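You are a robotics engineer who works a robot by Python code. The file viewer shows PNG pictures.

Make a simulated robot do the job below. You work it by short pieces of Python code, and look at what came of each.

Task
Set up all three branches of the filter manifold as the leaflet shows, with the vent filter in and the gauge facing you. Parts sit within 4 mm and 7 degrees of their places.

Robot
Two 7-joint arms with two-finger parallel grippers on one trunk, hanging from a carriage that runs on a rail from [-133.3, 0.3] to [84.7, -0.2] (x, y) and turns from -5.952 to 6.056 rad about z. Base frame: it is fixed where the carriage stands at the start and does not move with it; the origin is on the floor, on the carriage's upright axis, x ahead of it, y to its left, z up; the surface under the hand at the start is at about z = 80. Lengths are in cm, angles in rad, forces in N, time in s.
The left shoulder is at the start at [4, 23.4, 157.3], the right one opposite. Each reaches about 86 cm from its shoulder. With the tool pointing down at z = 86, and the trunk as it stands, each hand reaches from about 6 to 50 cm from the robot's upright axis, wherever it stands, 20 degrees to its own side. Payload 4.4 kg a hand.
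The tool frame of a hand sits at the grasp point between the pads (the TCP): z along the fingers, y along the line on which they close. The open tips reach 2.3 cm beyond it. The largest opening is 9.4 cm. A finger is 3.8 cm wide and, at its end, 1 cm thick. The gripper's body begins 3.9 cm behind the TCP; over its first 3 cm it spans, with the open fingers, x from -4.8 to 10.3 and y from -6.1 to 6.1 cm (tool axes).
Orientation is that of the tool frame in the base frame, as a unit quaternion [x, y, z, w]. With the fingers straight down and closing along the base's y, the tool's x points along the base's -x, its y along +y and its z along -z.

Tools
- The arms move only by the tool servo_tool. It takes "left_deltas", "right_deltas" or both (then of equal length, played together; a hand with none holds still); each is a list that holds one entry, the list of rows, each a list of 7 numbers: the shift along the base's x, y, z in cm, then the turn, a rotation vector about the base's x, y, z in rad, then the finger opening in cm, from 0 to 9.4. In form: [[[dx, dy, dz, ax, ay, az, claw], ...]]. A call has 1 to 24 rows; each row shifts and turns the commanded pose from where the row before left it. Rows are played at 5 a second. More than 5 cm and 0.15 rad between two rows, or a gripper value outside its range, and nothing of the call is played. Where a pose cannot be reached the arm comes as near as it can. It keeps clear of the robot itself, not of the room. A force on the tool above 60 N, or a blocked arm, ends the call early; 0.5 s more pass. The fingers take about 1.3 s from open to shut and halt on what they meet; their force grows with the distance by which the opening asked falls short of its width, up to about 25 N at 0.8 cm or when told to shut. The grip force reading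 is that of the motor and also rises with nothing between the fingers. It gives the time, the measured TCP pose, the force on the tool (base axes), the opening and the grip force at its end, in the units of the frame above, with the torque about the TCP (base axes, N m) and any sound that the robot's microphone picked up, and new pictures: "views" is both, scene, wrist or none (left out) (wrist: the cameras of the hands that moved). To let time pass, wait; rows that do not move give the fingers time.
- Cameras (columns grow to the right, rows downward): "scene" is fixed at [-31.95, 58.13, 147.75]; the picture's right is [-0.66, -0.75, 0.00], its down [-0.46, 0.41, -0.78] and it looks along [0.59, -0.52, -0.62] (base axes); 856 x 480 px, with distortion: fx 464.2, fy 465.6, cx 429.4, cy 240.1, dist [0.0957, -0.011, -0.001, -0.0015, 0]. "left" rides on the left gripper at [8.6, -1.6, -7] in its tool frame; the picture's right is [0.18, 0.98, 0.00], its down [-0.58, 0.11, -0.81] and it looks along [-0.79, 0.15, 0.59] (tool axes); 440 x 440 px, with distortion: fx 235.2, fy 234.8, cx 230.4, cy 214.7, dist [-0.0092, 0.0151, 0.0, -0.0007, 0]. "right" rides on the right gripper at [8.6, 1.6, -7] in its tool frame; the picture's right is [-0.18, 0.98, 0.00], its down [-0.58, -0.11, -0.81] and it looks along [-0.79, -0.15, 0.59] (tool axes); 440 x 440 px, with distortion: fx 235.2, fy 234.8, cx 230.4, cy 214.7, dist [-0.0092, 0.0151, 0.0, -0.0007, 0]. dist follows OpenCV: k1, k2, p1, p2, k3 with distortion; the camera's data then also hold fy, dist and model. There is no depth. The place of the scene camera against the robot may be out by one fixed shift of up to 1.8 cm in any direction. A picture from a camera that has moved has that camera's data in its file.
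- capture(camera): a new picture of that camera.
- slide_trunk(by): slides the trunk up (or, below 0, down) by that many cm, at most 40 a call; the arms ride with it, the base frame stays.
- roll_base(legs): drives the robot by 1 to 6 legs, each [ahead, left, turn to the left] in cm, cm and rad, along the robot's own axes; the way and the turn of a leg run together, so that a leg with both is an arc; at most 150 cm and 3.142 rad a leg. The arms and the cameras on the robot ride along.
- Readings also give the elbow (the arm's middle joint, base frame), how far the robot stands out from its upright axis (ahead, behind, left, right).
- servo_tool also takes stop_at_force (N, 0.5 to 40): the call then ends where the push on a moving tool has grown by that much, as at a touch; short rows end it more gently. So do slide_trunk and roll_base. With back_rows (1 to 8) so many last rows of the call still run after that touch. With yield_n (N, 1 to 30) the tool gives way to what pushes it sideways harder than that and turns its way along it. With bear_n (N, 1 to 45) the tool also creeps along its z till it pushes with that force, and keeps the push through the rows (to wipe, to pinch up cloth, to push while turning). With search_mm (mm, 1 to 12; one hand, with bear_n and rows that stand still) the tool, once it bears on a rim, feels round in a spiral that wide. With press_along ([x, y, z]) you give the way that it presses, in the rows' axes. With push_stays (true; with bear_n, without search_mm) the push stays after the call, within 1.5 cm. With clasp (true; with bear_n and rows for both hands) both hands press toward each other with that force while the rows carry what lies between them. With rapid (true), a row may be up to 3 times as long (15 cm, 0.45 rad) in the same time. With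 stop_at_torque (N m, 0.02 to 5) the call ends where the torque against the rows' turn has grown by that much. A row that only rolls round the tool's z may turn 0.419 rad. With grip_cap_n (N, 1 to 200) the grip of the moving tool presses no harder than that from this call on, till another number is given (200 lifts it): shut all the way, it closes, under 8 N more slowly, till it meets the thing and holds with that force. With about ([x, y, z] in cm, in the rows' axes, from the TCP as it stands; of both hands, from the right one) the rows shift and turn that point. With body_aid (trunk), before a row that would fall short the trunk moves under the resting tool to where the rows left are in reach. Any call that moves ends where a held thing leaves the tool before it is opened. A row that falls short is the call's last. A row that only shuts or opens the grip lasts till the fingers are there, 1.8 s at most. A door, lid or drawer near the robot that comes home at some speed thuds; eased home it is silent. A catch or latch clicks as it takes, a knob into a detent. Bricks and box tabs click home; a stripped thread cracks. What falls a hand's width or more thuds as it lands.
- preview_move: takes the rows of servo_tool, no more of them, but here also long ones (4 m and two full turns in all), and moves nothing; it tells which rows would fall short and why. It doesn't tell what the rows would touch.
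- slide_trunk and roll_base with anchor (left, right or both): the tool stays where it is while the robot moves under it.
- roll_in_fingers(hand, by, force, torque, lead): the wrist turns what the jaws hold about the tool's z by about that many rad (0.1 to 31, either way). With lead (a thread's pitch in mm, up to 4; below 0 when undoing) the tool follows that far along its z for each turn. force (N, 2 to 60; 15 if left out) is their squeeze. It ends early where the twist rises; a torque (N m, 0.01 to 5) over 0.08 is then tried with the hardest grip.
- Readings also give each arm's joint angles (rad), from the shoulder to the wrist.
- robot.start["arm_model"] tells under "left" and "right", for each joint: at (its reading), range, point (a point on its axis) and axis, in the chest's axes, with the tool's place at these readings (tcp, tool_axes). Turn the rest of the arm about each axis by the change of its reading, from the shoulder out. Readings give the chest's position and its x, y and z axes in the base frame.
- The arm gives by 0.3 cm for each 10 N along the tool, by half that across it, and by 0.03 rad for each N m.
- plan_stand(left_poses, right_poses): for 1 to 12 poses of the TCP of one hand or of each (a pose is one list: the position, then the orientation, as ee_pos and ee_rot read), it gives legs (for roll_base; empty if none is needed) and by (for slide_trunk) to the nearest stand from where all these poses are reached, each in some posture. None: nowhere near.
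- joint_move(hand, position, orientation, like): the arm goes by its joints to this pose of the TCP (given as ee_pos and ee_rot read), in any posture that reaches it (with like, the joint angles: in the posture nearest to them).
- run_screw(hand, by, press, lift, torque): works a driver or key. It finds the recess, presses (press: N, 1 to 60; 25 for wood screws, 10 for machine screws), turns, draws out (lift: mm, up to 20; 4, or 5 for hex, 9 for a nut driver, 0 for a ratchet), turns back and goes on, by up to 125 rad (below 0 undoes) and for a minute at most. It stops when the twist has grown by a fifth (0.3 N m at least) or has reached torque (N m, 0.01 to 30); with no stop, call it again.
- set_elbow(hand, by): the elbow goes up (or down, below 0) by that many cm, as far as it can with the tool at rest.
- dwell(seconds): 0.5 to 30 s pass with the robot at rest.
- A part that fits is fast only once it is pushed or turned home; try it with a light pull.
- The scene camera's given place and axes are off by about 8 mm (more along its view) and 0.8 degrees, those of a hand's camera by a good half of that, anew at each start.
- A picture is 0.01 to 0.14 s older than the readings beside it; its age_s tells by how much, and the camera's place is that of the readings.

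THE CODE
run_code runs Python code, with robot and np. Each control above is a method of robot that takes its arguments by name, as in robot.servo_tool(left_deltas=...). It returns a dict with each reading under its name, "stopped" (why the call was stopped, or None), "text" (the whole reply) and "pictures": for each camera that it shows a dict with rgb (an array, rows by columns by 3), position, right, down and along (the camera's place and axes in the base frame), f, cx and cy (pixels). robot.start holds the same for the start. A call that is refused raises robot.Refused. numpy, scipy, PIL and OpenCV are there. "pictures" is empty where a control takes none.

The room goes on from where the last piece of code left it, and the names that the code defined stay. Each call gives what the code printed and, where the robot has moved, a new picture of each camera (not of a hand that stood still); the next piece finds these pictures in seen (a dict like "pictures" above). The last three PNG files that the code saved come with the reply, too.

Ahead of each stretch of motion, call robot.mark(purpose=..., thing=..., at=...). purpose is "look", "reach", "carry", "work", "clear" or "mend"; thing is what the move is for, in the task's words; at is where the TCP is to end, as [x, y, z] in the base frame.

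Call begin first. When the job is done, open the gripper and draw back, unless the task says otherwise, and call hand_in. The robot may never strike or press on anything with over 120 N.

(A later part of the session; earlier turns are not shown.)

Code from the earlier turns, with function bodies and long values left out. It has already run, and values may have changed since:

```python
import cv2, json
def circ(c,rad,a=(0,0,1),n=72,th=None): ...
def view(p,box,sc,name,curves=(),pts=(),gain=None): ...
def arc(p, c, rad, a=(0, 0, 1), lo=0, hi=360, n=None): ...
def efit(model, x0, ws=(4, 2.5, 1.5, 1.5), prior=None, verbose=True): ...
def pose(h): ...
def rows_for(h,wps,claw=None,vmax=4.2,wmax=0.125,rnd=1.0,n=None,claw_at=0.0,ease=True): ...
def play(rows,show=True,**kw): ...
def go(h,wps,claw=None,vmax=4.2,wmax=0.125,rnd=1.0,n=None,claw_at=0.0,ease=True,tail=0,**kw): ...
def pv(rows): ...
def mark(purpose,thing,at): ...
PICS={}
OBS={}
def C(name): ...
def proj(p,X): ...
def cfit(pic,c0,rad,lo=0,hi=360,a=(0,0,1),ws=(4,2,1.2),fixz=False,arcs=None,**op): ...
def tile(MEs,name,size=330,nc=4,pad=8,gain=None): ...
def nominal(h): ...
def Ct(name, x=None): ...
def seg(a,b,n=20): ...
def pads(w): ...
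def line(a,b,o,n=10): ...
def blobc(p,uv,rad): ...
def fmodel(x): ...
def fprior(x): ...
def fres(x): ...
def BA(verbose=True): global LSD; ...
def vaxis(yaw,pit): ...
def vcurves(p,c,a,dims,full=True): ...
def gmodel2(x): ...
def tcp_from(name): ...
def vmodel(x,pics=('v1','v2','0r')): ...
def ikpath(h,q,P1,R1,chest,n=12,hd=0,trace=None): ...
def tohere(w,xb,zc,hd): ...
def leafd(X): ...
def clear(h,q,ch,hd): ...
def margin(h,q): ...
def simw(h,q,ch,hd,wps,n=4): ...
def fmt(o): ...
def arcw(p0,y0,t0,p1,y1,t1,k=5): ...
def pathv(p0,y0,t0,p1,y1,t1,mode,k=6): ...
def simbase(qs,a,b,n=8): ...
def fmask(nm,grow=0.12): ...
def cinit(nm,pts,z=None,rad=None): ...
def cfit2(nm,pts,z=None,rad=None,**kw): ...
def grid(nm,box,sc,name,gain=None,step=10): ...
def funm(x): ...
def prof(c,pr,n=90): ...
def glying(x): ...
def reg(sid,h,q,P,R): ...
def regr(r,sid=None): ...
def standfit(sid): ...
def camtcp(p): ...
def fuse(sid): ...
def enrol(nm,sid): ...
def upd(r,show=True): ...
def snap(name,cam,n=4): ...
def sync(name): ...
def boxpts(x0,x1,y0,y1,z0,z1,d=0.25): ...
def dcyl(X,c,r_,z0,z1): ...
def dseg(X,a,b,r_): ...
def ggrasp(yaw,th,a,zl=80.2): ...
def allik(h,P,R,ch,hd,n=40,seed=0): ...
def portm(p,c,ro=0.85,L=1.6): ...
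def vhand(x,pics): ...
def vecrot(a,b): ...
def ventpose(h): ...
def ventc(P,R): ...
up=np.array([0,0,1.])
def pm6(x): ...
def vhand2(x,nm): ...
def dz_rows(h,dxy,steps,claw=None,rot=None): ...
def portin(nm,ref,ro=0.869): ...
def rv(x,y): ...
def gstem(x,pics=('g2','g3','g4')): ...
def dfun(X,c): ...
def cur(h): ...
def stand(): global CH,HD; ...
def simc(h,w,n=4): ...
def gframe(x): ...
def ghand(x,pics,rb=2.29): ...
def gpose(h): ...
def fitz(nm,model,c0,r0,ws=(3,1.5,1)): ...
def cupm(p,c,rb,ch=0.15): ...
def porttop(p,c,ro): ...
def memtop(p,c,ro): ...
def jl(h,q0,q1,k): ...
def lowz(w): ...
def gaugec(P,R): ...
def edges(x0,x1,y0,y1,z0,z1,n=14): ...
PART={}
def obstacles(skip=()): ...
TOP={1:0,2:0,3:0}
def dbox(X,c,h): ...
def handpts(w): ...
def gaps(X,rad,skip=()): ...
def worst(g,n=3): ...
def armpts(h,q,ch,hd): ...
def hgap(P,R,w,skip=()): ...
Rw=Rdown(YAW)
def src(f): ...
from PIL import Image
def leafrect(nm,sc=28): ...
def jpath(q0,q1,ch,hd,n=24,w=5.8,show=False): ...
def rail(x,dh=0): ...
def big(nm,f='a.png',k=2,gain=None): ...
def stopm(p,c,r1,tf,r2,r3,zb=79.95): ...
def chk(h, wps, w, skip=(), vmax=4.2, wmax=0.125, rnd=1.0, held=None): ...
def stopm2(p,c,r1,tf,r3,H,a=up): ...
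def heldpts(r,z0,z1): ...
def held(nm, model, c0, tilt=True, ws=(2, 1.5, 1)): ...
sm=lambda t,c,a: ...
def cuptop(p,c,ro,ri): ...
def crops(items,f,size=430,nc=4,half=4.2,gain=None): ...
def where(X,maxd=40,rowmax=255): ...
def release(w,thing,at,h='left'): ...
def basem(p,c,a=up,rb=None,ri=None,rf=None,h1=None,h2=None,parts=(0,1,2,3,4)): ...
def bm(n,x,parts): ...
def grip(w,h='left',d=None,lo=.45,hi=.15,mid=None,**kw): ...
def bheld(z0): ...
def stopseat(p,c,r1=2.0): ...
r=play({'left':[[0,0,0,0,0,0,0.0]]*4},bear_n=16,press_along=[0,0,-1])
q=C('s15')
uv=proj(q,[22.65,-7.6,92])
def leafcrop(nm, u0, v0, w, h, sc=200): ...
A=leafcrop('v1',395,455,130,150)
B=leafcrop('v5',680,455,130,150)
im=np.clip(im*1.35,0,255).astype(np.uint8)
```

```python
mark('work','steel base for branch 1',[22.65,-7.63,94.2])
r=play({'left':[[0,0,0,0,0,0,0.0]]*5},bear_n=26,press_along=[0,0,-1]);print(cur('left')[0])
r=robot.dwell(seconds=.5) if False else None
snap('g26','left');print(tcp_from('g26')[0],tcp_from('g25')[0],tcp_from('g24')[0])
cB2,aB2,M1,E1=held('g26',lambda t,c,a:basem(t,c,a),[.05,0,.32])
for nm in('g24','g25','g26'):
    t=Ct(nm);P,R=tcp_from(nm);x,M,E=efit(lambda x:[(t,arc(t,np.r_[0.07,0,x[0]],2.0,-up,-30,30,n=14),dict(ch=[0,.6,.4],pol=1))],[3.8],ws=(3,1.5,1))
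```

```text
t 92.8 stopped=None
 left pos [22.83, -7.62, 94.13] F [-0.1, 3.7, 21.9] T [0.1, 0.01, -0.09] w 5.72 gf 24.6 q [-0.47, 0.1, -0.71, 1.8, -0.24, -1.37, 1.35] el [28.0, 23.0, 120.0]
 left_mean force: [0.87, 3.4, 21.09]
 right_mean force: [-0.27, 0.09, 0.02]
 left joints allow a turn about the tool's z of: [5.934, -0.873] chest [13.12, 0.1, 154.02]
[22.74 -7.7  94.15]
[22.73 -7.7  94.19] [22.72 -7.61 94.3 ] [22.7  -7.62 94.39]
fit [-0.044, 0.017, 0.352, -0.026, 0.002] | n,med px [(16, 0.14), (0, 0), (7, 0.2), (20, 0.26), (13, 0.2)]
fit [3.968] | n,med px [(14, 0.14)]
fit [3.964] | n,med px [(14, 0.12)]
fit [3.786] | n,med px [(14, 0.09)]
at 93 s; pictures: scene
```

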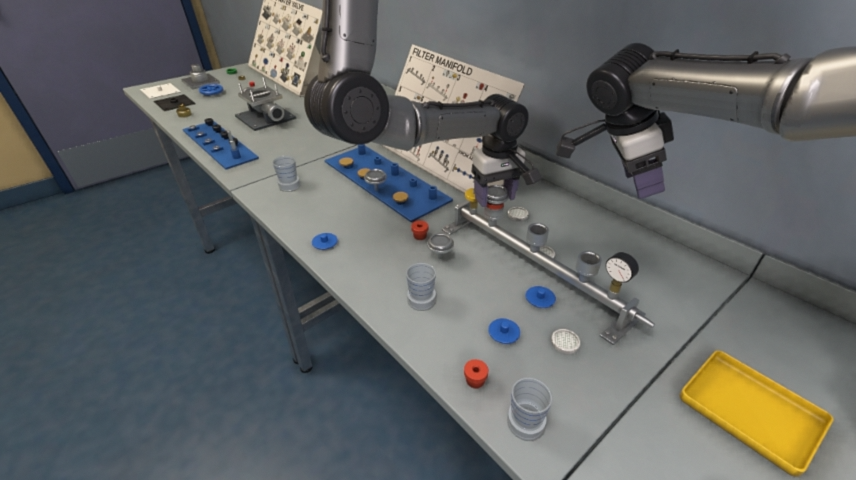

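```python
mark('work','steel base for branch 1',[22.7,-7.65,94.4])
r=play(dz_rows('left',(0,0),[-.05,-.05,-.05,-.05,-.05,0,0]),stop_at_force=3.5)
snap('g27','left');print(tcp_from('g27')[0])
t=Ct('g27');x,M,E=efit(lambda x:[(t,arc(t,np.r_[0.07,0,x[0]],2.0,-up,-30,30,n=14),dict(ch=[0,.6,.4],pol=1))],[3.8],ws=(3,1.5,1))
Image.fromarray(np.hstack([view(PICS[n],(160,85,290,235),4.5,None,gain=.8) for n in('g24','g26','g27')])).save('a.png')
```

```text
t 93.7 stopped=stopped in row 2 (left hand): the force on the tool changed by as much as was asked; the commanded pose now lies on the row's line, as far along as the tool got
 left pos [22.82, -7.64, 94.12] F [0.1, 1.0, 0.2] T [0.01, 0.03, 0.04] w 5.67 gf 24.7 q [-0.48, 0.1, -0.71, 1.8, -0.24, -1.37, 1.35] el [28.0, 24.0, 120.0]
 left joints allow a turn about the tool's z of: [6.109, -0.873]
 stopped in row 2 (left hand): the force on the tool changed by as much as was asked; the commanded pose now lies on the row's line, as far along as the tool got chest [13.1, 0.07, 154.0]
[22.76 -7.69 94.2 ]
fit [3.774] | n,med px [(14, 0.14)]
at 94 s; pictures: scene, a.png
```

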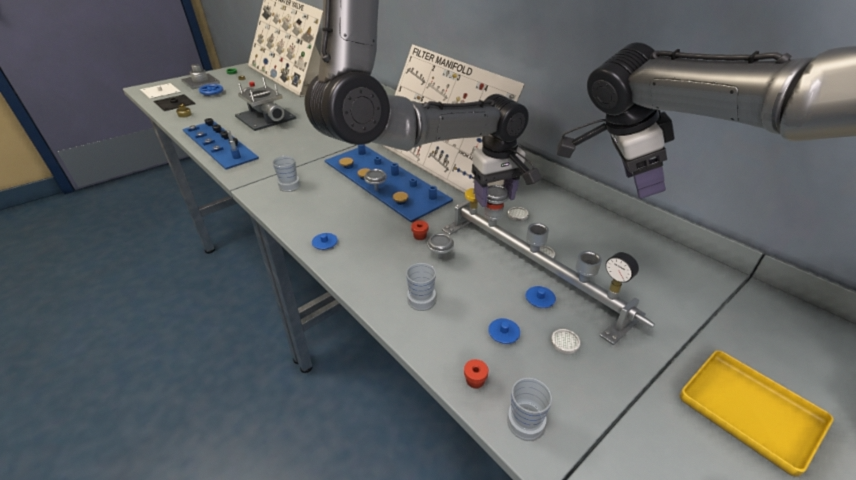

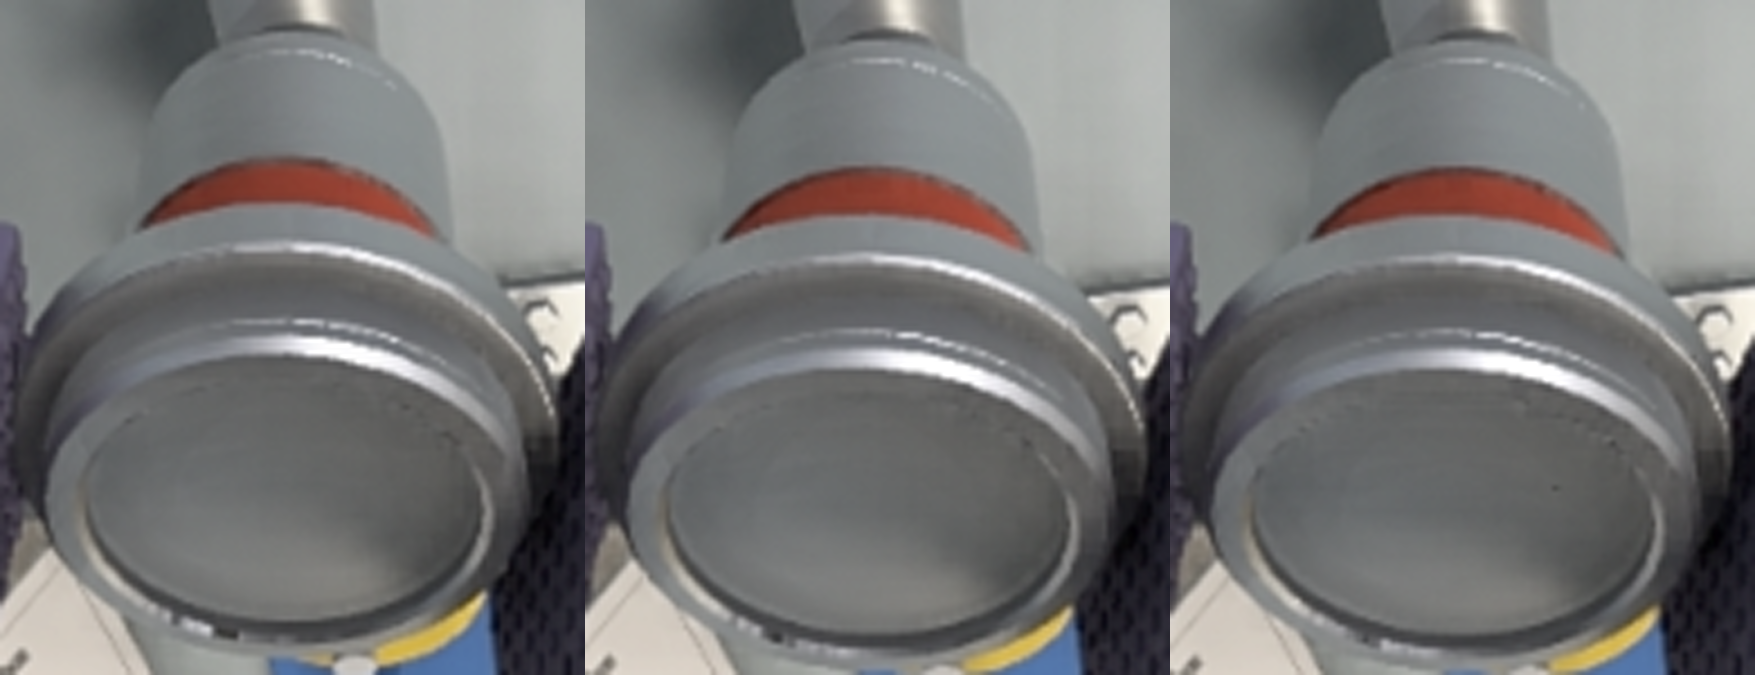

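```python
r=play(dz_rows('left',(0,0),[-.04,-.04,-.04,-.04,-.04,0,0]),stop_at_force=4.5)
snap('g28','left');print(tcp_from('g28')[0])
t=Ct('g28');x,M,E=efit(lambda x:[(t,arc(t,np.r_[0.07,0,x[0]],2.0,-up,-30,30,n=14),dict(ch=[0,.6,.4],pol=1))],[3.8],ws=(3,1.5,1))
Image.fromarray(np.hstack([view(PICS[n],(160,85,290,235),4.5,None,gain=.8) for n in('g27','g28')])).save('a.png')
```

```text
t 95.2 stopped=None
 left pos [22.73, -7.76, 94.46] F [0.0, -0.7, -1.0] T [0.0, -0.02, 0.01] w 5.67 gf 24.7 q [-0.48, 0.1, -0.71, 1.81, -0.24, -1.38, 1.34] el [27.0, 23.0, 120.0]
 left_mean force: [0.21, -0.29, -1.83]
 right_mean force: [-0.05, 0.24, 0.32]
 left joints allow a turn about the tool's z of: [6.109, -0.873] chest [13.1, 0.07, 154.01]
[22.77 -7.67 94.4 ]
fit [4.084] | n,med px [(14, 0.14)]
at 95 s; pictures: scene, a.png
```

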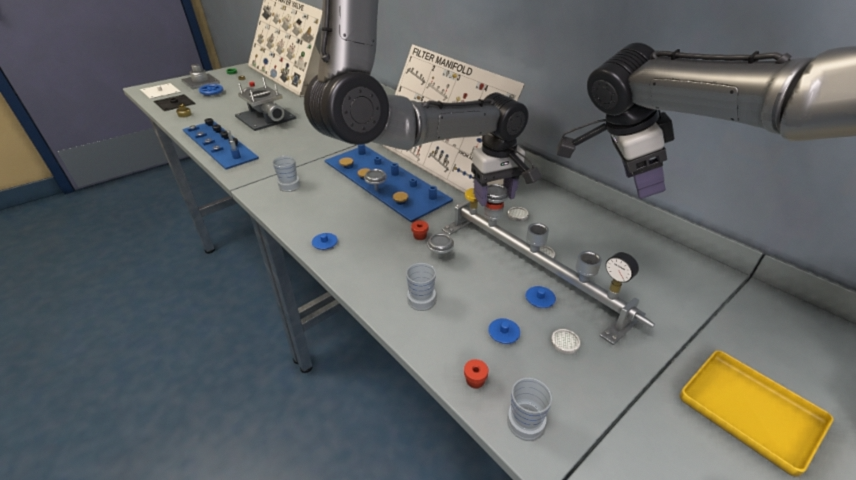

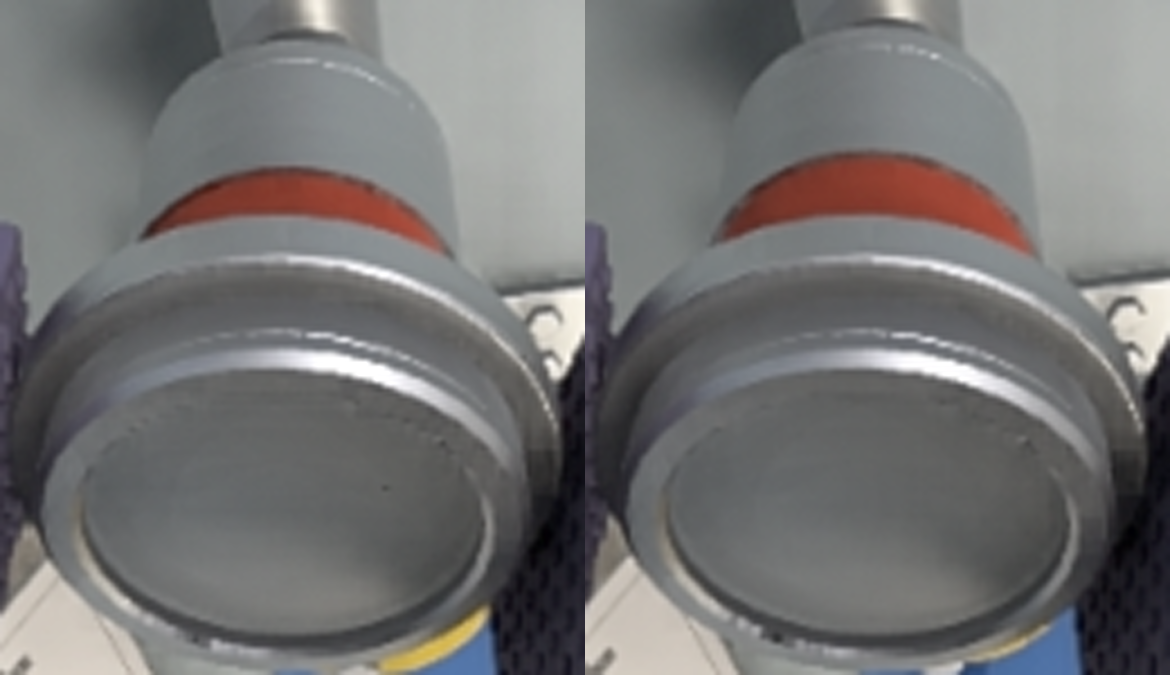

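```python
TAN=np.array([.6,.4,-1.])
def fritm(p,c,a=up,r=1.97,t=.6,parts=(0,1,2)):
    c=np.array(c);m=[(p,arc(p,c-a*.04,r-.04,a,100,260,n=30),dict(ch=TAN,pol=-1)),(p,arc(p,c-a*.1,r,a,-60,60,n=20),dict(pol=-1)),(p,arc(p,c-a*t,r,a,-75,75,n=24),dict(ch=TAN,pol=-1))]
    return [m[i] for i in parts]
w=where(PART['fritB']);print(w,where(PART['fritA']),where(PART['fritC']))
ns=['g20','g21','g22']
x,M,E=efit(lambda x:sum([fritm(C(n),x[:3],up,x[3],x[4]) for n in ns],[]),np.r_[PART['fritB'],1.95,.55],ws=(2.5,1.5,1),prior=lambda x:[(x[2]-82.5)/.1])
tile([(M[3*i:3*i+3],E[3*i:3*i+3]) for i in range(3)],'a.png',size=560,gain=.7)
# recess depth of the base: far wall's foot
t=Ct('g22');x2,M2,E2=efit(lambda x:[(t,arc(t,np.r_[.065,.01,.325+x[0]],2.04,-up,140,220,n=20),dict(pol=-1))],[.3],ws=(2,1.5,1));tile([(M2,E2)],'b.png',size=600,gain=.7)
crops([(n[0],PART['fritA']-up*.6) for n in where(PART['fritA'])][:7]+[('s15',PART['fritC']-up*.6)],'c.png',size=400,half=3.2,gain=.7)
```

```text
[('g20', 19, 46), ('g21', 16, 39), ('g22', 17, 39)] [('g8', 32, 72), ('g22', 23, 27)] []
fit [64.203, -2.043, 83.021, 1.848, 0.664] | n,med px [(30, 0.25), (20, 0.24), (24, 0.46), (24, 0.11), (20, 0.35), (24, 0.23), (22, 0.32), (20, 0.14), (22, 0.22)]
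fit [0.333] | n,med px [(20, 0.06)]
at 95 s; pictures: a.png, b.png, c.png
```

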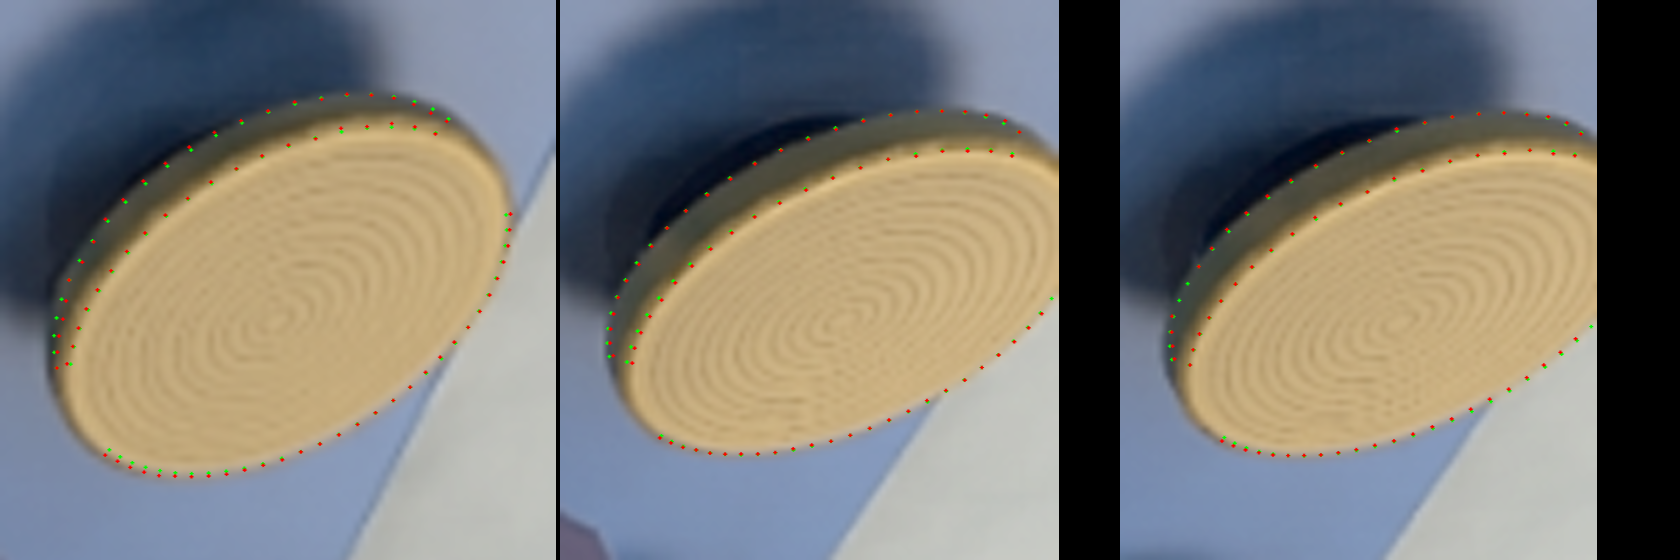

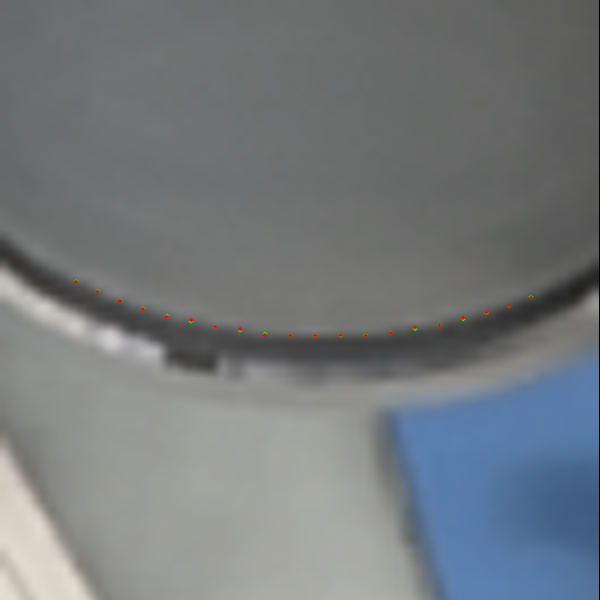

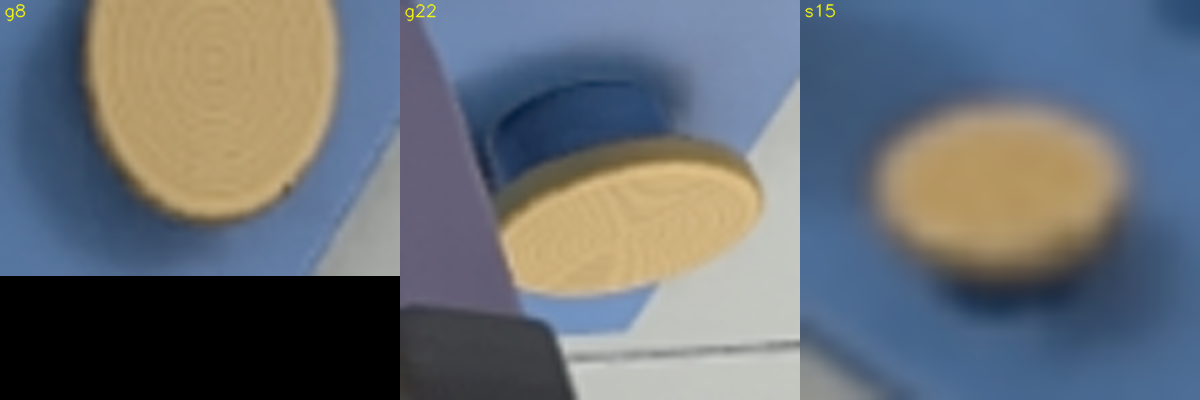

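```python
mark('carry','steel base for branch 1',[22.7,-7.62,94.15])
r=play(dz_rows('left',(-.05,.04),[.1,.08,.06,.05,.04,.04]),stop_at_force=3)
cur('left');P0,_=pose('left');TOP[1]=94.0
Pg=np.r_[PART['fritA'][:2],84.75]
wps=[(P0+[0,0,4.2],Rw),(P0+[7,0.5,5.0],Rw),(Pg+[-9,-1,9],Rw),(Pg+[0,0,4.5],Rw),(Pg,Rw)]
G,GA,em=chk('left',wps,7.0,skip=('branch1',));G2,_,_=chk('left',wps,7.0)
if pv({'left':rows_for('left',wps)}) and min(G.values())>.5 and G2['branch1']>0.3:
    release(7.0,'steel base for branch 1',P0);snap('g29','left')
    mark('reach','frit for branch 1',Pg)
    rw=rows_for('left',wps,claw=5.8,claw_at=.4);r=play({'left':rw})
    snap('g30','left');big('g30');print(cur('left'))
```

```text
t 97.0 stopped=stopped in row 6 (left hand): the force on the tool changed by as much as was asked; the commanded pose now lies on the row's line, as far along as the tool got
 left pos [22.74, -7.62, 94.14] F [2.3, -2.3, -0.4] T [-0.06, -0.04, 0.03] w 5.67 gf 25.2 q [-0.48, 0.1, -0.71, 1.8, -0.24, -1.37, 1.35] el [27.0, 23.0, 120.0]
 left joints allow a turn about the tool's z of: [6.109, -0.873]
 stopped in row 6 (left hand): the force on the tool changed by as much as was asked; the commanded pose now lies on the row's line, as far along as the tool got chest [13.11, 0.06, 154.01]
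hand: fritA 1.6 cup1 1.9 vent 2.2 venttop 3.1 | arm: fritA 12.7 post0 13.0 | q [ 0.13  0.52 -0.26  0.82  0.68 -0.95  0.4 ] marg 0.49 err 0.00 rows 15
hand: branch1 0.5 fritA 1.6 cup1 1.9 vent 2.2 | arm: branch1 10.6 fritA 12.7 | q [ 0.13  0.52 -0.26  0.82  0.68 -0.95  0.4 ] marg 0.49 err 0.00 rows 15
preview: every row is in reach
t 101.6 stopped=None
 left pos [73.2, -1.56, 84.8] F [0.5, 0.6, -0.6] T [0.01, 0.01, -0.02] w 5.79 gf 0.1 q [0.13, 0.51, -0.24, 0.83, 0.66, -0.96, 0.39] el [54.0, 14.0, 122.0]
 left joints allow a turn about the tool's z of: [3.665, -3.491] chest [13.1, 0.06, 154.03]
(array([73.23, -1.56, 84.83]), array([[-0.94,  0.35, -0.  ],
       [ 0.35,  0.94,  0.01],
       [ 0.  ,  0.  , -1.  ]]))
at 102 s; pictures: scene, left, a.png
```

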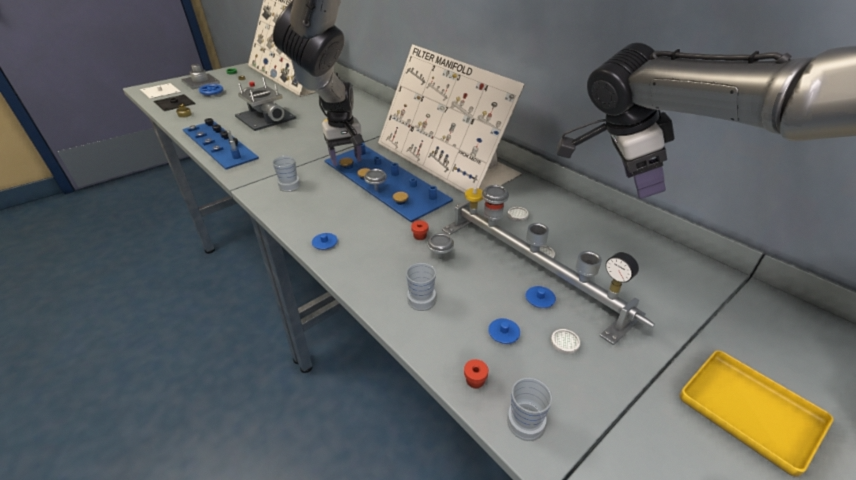

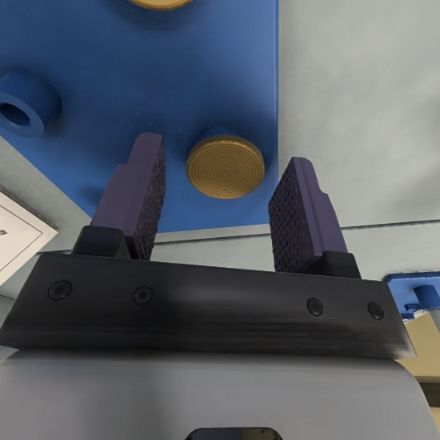

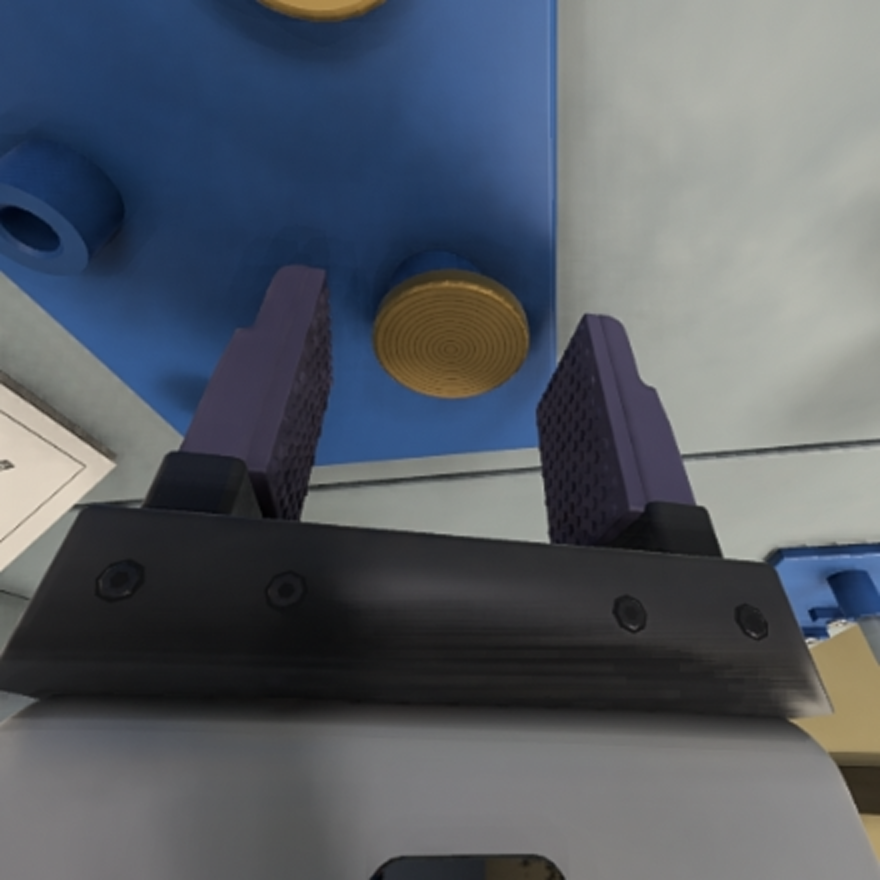

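```python
p=C('g30');P,R=tcp_from('g30');print(P)
grid('g30',(178,118,274,206),10,'a.png',gain=.6)
print({k:v for k,v in OBS.items() if k[1]=='fritA'})
def fritm(p,c,a=up,r=2.0,t=.7,ch=.1,parts=(0,1,2)):
    c=np.array(c);d=p['position']-c;el=np.degrees(np.arcsin(d@a/np.linalg.norm(d)));k=ch*np.clip((45-el)/2+.5,0,1)
    m=[(p,arc(p,c-a*(ch-k),r-k,a,145,215,n=16),dict(ch=TAN,pol=-1)),(p,arc(p,c-a*ch,r,a,-65,65,n=22),dict(pol=-1)),(p,arc(p,c-a*t,r,a,-65,65,n=22),dict(ch=TAN,pol=-1)),
       (p,arc(p,c-a*ch,r,a,85,125,n=8),dict(ch=TAN,pol=-1)),(p,arc(p,c-a*ch,r,a,235,275,n=8),dict(ch=TAN,pol=-1))]
    return [m[i] for i in parts]
x,M,E=efit(lambda x:fritm(p,x[:3],up,2.0,x[3],.1,(0,1,2,3,4)),np.r_[PART['fritA'],.65],ws=(3,2,1.2,1));print('tool',R.T@(x[:3]-P))
tile([(M,E)],'b.png',size=800,gain=.6)
```

```text
[73.23 -1.56 84.84]
{('0r', 'fritA'): {'uv': array([322.63, 128.17]), 'sig': 0.3, 'rho': np.float64(24.58931767481644), 'rad': 'frit', 'rsig': 0.02}, ('0l', 'fritA'): {'uv': array([ 34.23, 112.14]), 'sig': 0.3, 'rho': np.float64(29.007419057173287), 'rad': 'frit', 'rsig': 0.02}, ('0s', 'fritA'): {'uv': array([345.55, 160.43]), 'sig': 0.3, 'rho': np.float64(71.17903657436864), 'rad': 'frit', 'rsig': 0.02}}
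fit [73.271, -1.47, 82.526, 0.581] | n,med px [(16, 0.08), (21, 0.42), (22, 0.07), (8, 0.08), (8, 0.14)]
tool [-0.02  0.09  2.32]
at 102 s; pictures: a.png, b.png
```

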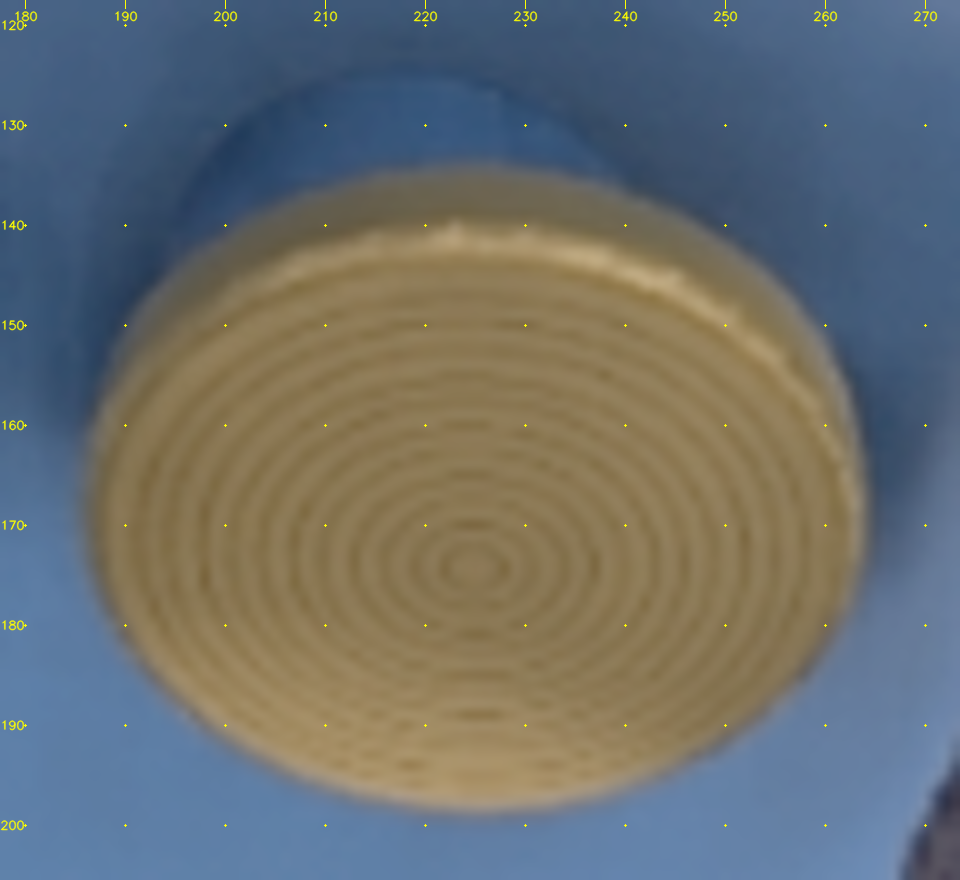

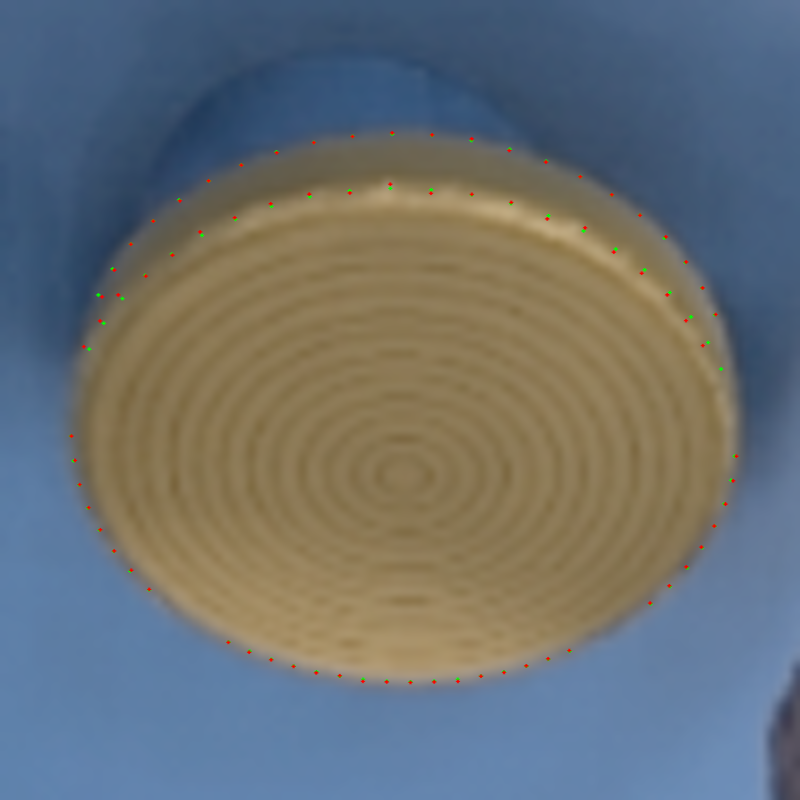

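```python
xf=x.copy();p9=C('g29');xb1,Mb,Eb=efit(lambda x:basem(p9,x[:3]),[22.67,-7.62,94.0],ws=(3,2,1.2,1))
sync('g30');P0,_=pose('left');d=R@[-.02,.09,.47];Ph=np.array([22.66,-7.60,97.1])
wps=[(P0+d+[0,0,6.0],Rw),([55,-3.5,94.5],Rw),(Ph+[6,0,2.2],Rw),(Ph+[0,0,1.5],Rw),(Ph,Rw)]
G,GA,em=chk('left',wps,4.0,skip=('fritA',),held=heldpts(2,1.8,2.55))
if pv({'left':rows_for('left',wps)}) and min(G.values())>.4:
    mark('reach','frit for branch 1',P0+d)
    if grip(4.0,d=d,mid=5.3):
        snap('g31','left');PART.pop('fritA')
        cF,aF,M1,E1=held('g31',lambda t,c,a:fritm(t,c,a,2.0,.58),[0,0,1.85],ws=(3,2,1.2,1));tile([(M1,E1),(Mb,Eb)],'b.png',size=500,gain=.7)
        if abs(aF[0])<.04 and cF[2]<1.98:
            mark('carry','frit for branch 1',Ph);cur('left');r=go('left',wps)
            snap('g32','left');big('g32');print(cur('left'))
```

```text
fit [22.694, -7.548, 93.979] | n,med px [(15, 0.17), (20, 0.12), (12, 0.1), (26, 0.17), (13, 0.22)]
hand: branch1 0.5 post0 3.9 venttop 4.0 cup1 4.1 | arm: post0 13.0 branch1 13.5 | q [-0.51  0.09 -0.71  1.9  -0.26 -1.45  1.32] marg 0.49 err 0.00 rows 14
preview: every row is in reach
t 102.9 stopped=None
 left pos [73.21, -1.5, 84.2] F [-0.5, -0.1, -0.5] T [-0.05, 0.01, 0.0] w 3.82 gf 24.6 q [0.15, 0.5, -0.24, 0.79, 0.66, -0.95, 0.38] el [53.0, 13.0, 122.0]
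 left joints allow a turn about the tool's z of: [3.665, -3.491] chest [13.1, 0.07, 154.03]
grip ok True
fit [-0.141, 0.041, 1.856, 0.012, 0.003] | n,med px [(16, 0.06), (21, 0.38), (21, 0.14)]
t 106.5 stopped=None
 left pos [22.81, -7.51, 97.28] F [-1.2, 0.1, 0.2] T [0.03, -0.01, -0.03] w 3.82 gf 24.5 q [-0.51, 0.1, -0.72, 1.91, -0.26, -1.46, 1.33] el [27.0, 24.0, 120.0]
 left joints allow a turn about the tool's z of: [6.109, -0.698] chest [13.09, 0.07, 154.03]
(array([22.76, -7.53, 97.33]), array([[-0.94,  0.35,  0.  ],
       [ 0.35,  0.94, -0.  ],
       [-0.  , -0.  , -1.  ]]))
at 107 s; pictures: scene, left, b.png, a.png
```

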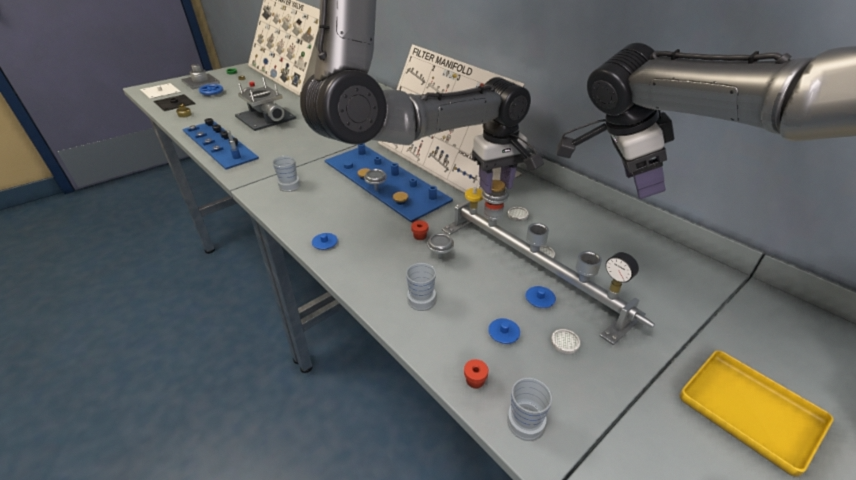

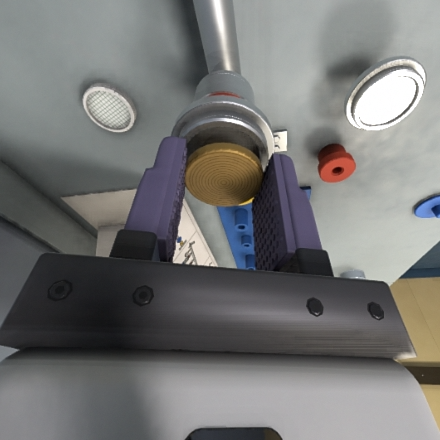

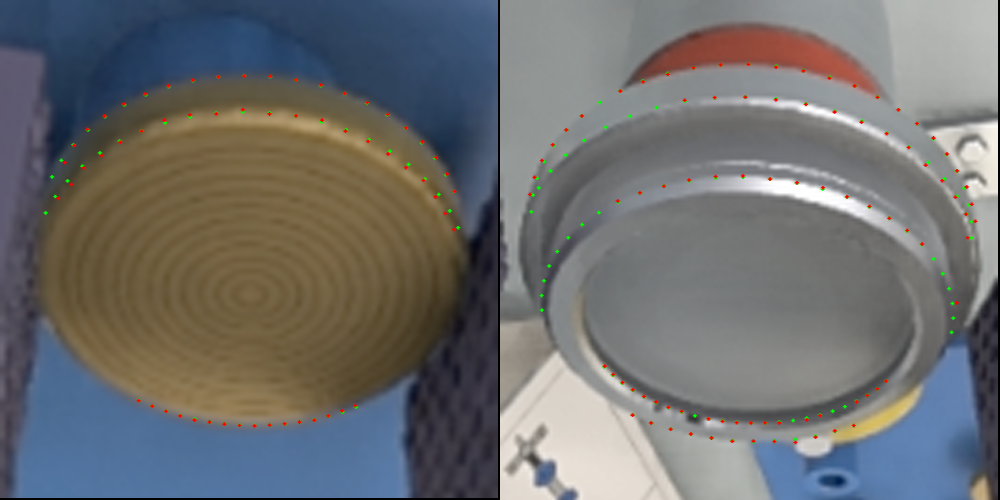

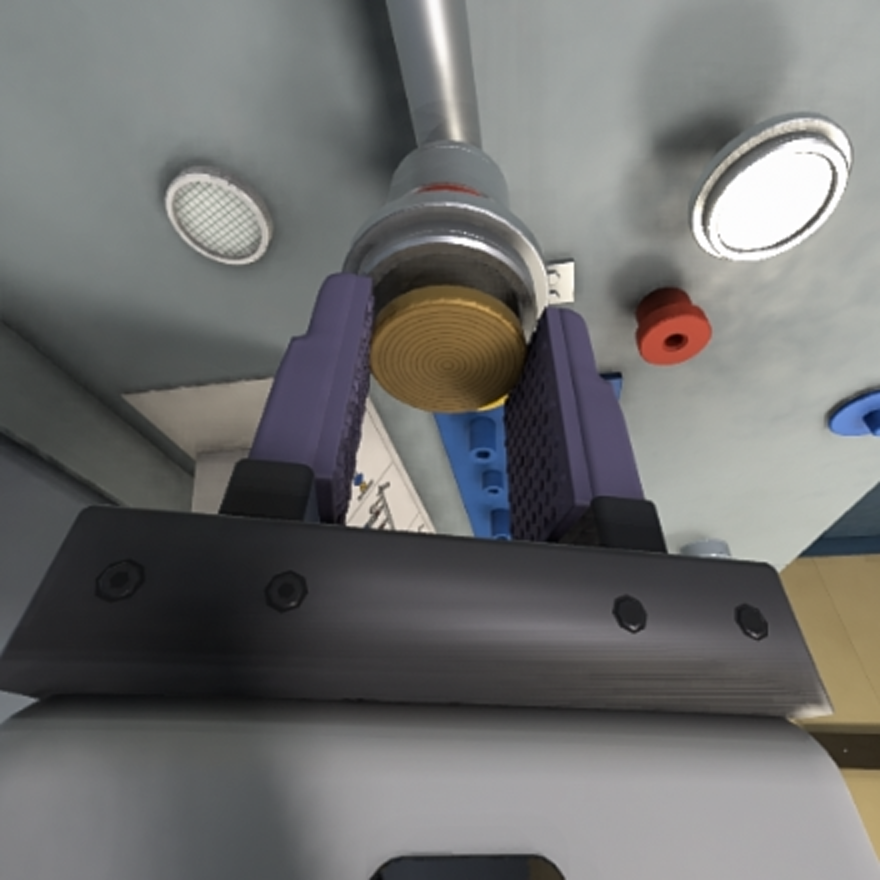

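```python
p=C('g32');P,R=tcp_from('g32');print(P)
FR=1.98
cF,aF,M1,E1=held('g32',lambda t,c,a:fritm(t,c,a,FR,.575),[-.05,0,1.77],ws=(2,1.5,1),tilt=False)
x,M,E=efit(lambda x:basem(p,x[:3],parts=(0,3,4)),[22.68,-7.58,93.98],ws=(2,1.5,1),prior=lambda x:[(x[2]-93.98)/.03])
bot=P+R@(cF-aF*.68);print('frit bottom',bot,'d',x[:2]-bot[:2])
x2,M2,E2=efit(lambda x:basem(p,x[:3],parts=(0,3,4)),x,ws=(1.5,1));print('free z: d',x2[:2]-bot[:2])
tile([(M1,E1),(M,E)],'a.png',size=600,pad=14,gain=.7)
snap('s16','scene');q=C('s16');uv=proj(q,bot);view(q,(uv[0]-25,uv[1]-22,uv[0]+25,uv[1]+28),16,'b.png',[circ(P+R@cF-up*.1,FR,n=24),circ(x-up*1.5,2.86,n=24),circ(np.r_[x[:2],90.5],2.0,n=24)])
```

```text
[22.73 -7.52 97.31]
fit [-0.015, 0.014, 1.726, -0.0, -0.0] | n,med px [(15, 0.06), (20, 0.46), (20, 0.16)]
fit [22.736, -7.643, 93.984] | n,med px [(16, 0.09), (22, 0.23), (13, 0.11)]
frit bottom [22.75 -7.52 94.91] d [-0.01 -0.12]
fit [22.726, -7.642, 94.002] | n,med px [(16, 0.09), (22, 0.22), (13, 0.11)]
free z: d [-0.02 -0.12]
at 107 s; pictures: a.png, b.png
```

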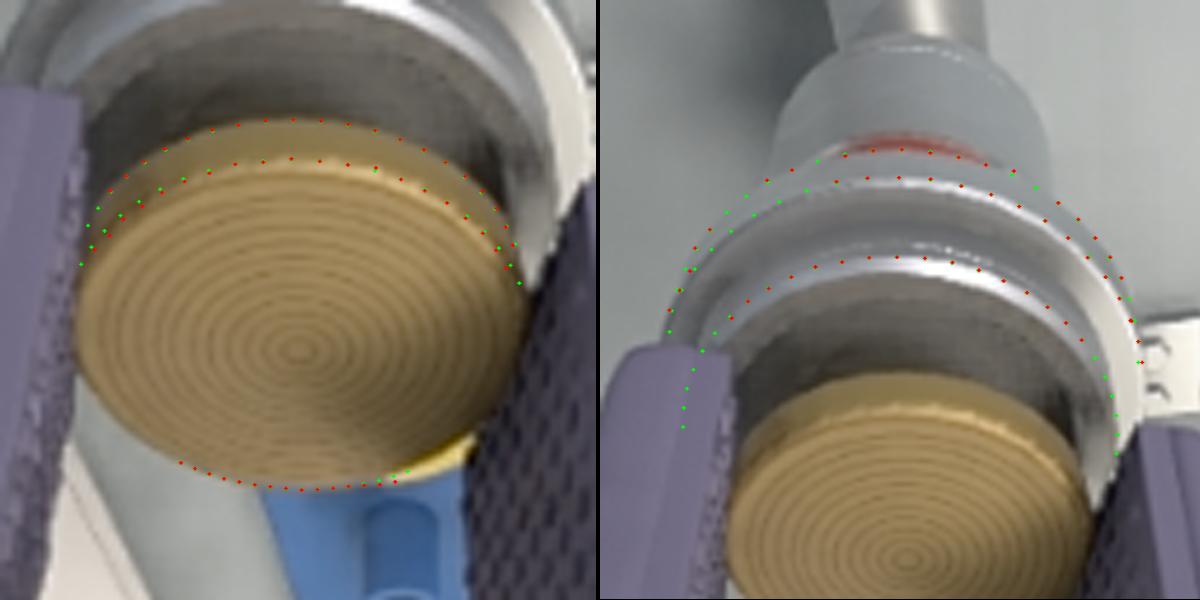

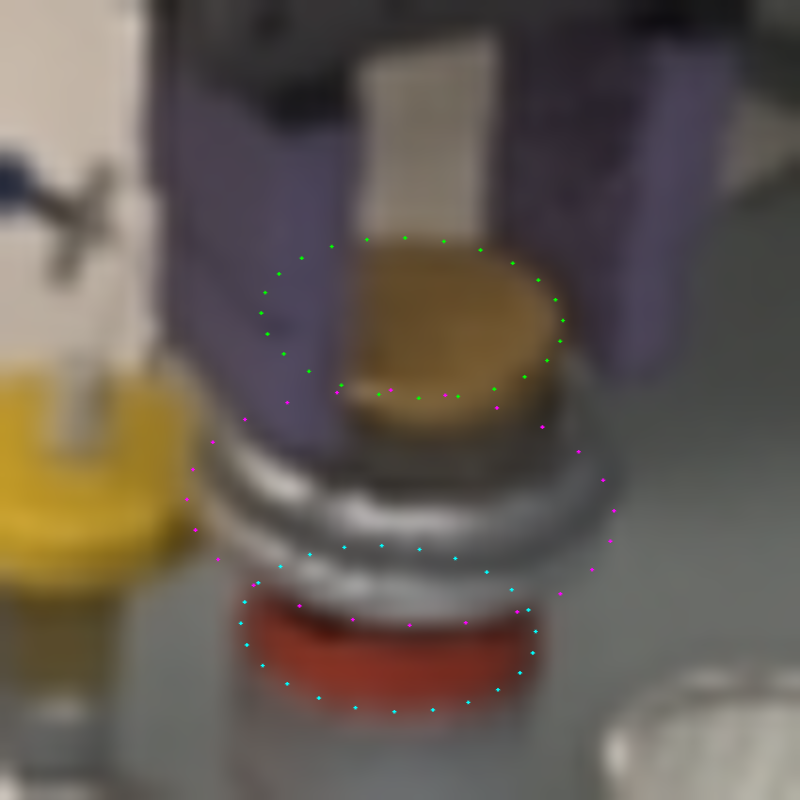

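```python
mark('carry','frit for branch 1',[22.72,-7.64,96.25])
r=play(dz_rows('left',(-0.02,-0.11),[.2,.3,.2,.12,.1,.08,.08,.08,.08]),stop_at_force=3)
snap('g33','left');p=C('g33');P,R=tcp_from('g33');print(P)
cF,aF,M1,E1=held('g33',lambda t,c,a:fritm(t,c,a,FR,.575,parts=(0,1)),[-.02,0,1.73],ws=(2,1.5,1),tilt=False)
x,M,E=efit(lambda x:basem(p,x[:3],parts=(0,3,4)),[22.72,-7.62,93.98],ws=(2,1.5,1),prior=lambda x:[(x[2]-93.98)/.05])
print('base in tool',R.T@(x-P),'frit',cF)
view(p,(165,95,285,215),8,'a.png',gain=.7)
```

```text
t 108.5 stopped=stopped in row 7 (left hand): the force on the tool changed by as much as was asked; the commanded pose now lies on the row's line, as far along as the tool got
 left pos [22.71, -7.69, 96.34] F [-0.7, 0.1, 0.2] T [0.03, 0.0, -0.01] w 3.82 gf 25.0 q [-0.5, 0.09, -0.71, 1.87, -0.26, -1.43, 1.33] el [27.0, 24.0, 120.0]
 left joints allow a turn about the tool's z of: [6.109, -0.698]
 stopped in row 7 (left hand): the force on the tool changed by as much as was asked; the commanded pose now lies on the row's line, as far along as the tool got chest [13.1, 0.07, 154.02]
[22.65 -7.73 96.39]
fit [-0.036, 0.032, 1.746, 0.0, 0.0] | n,med px [(9, 0.08), (20, 0.26)]
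fit [22.683, -7.662, 93.999] | n,med px [(13, 0.11), (19, 0.26), (13, 0.11)]
base in tool [-0.    0.09  2.39] frit [-0.04  0.03  1.75]
at 108 s; pictures: scene, left, a.png
```

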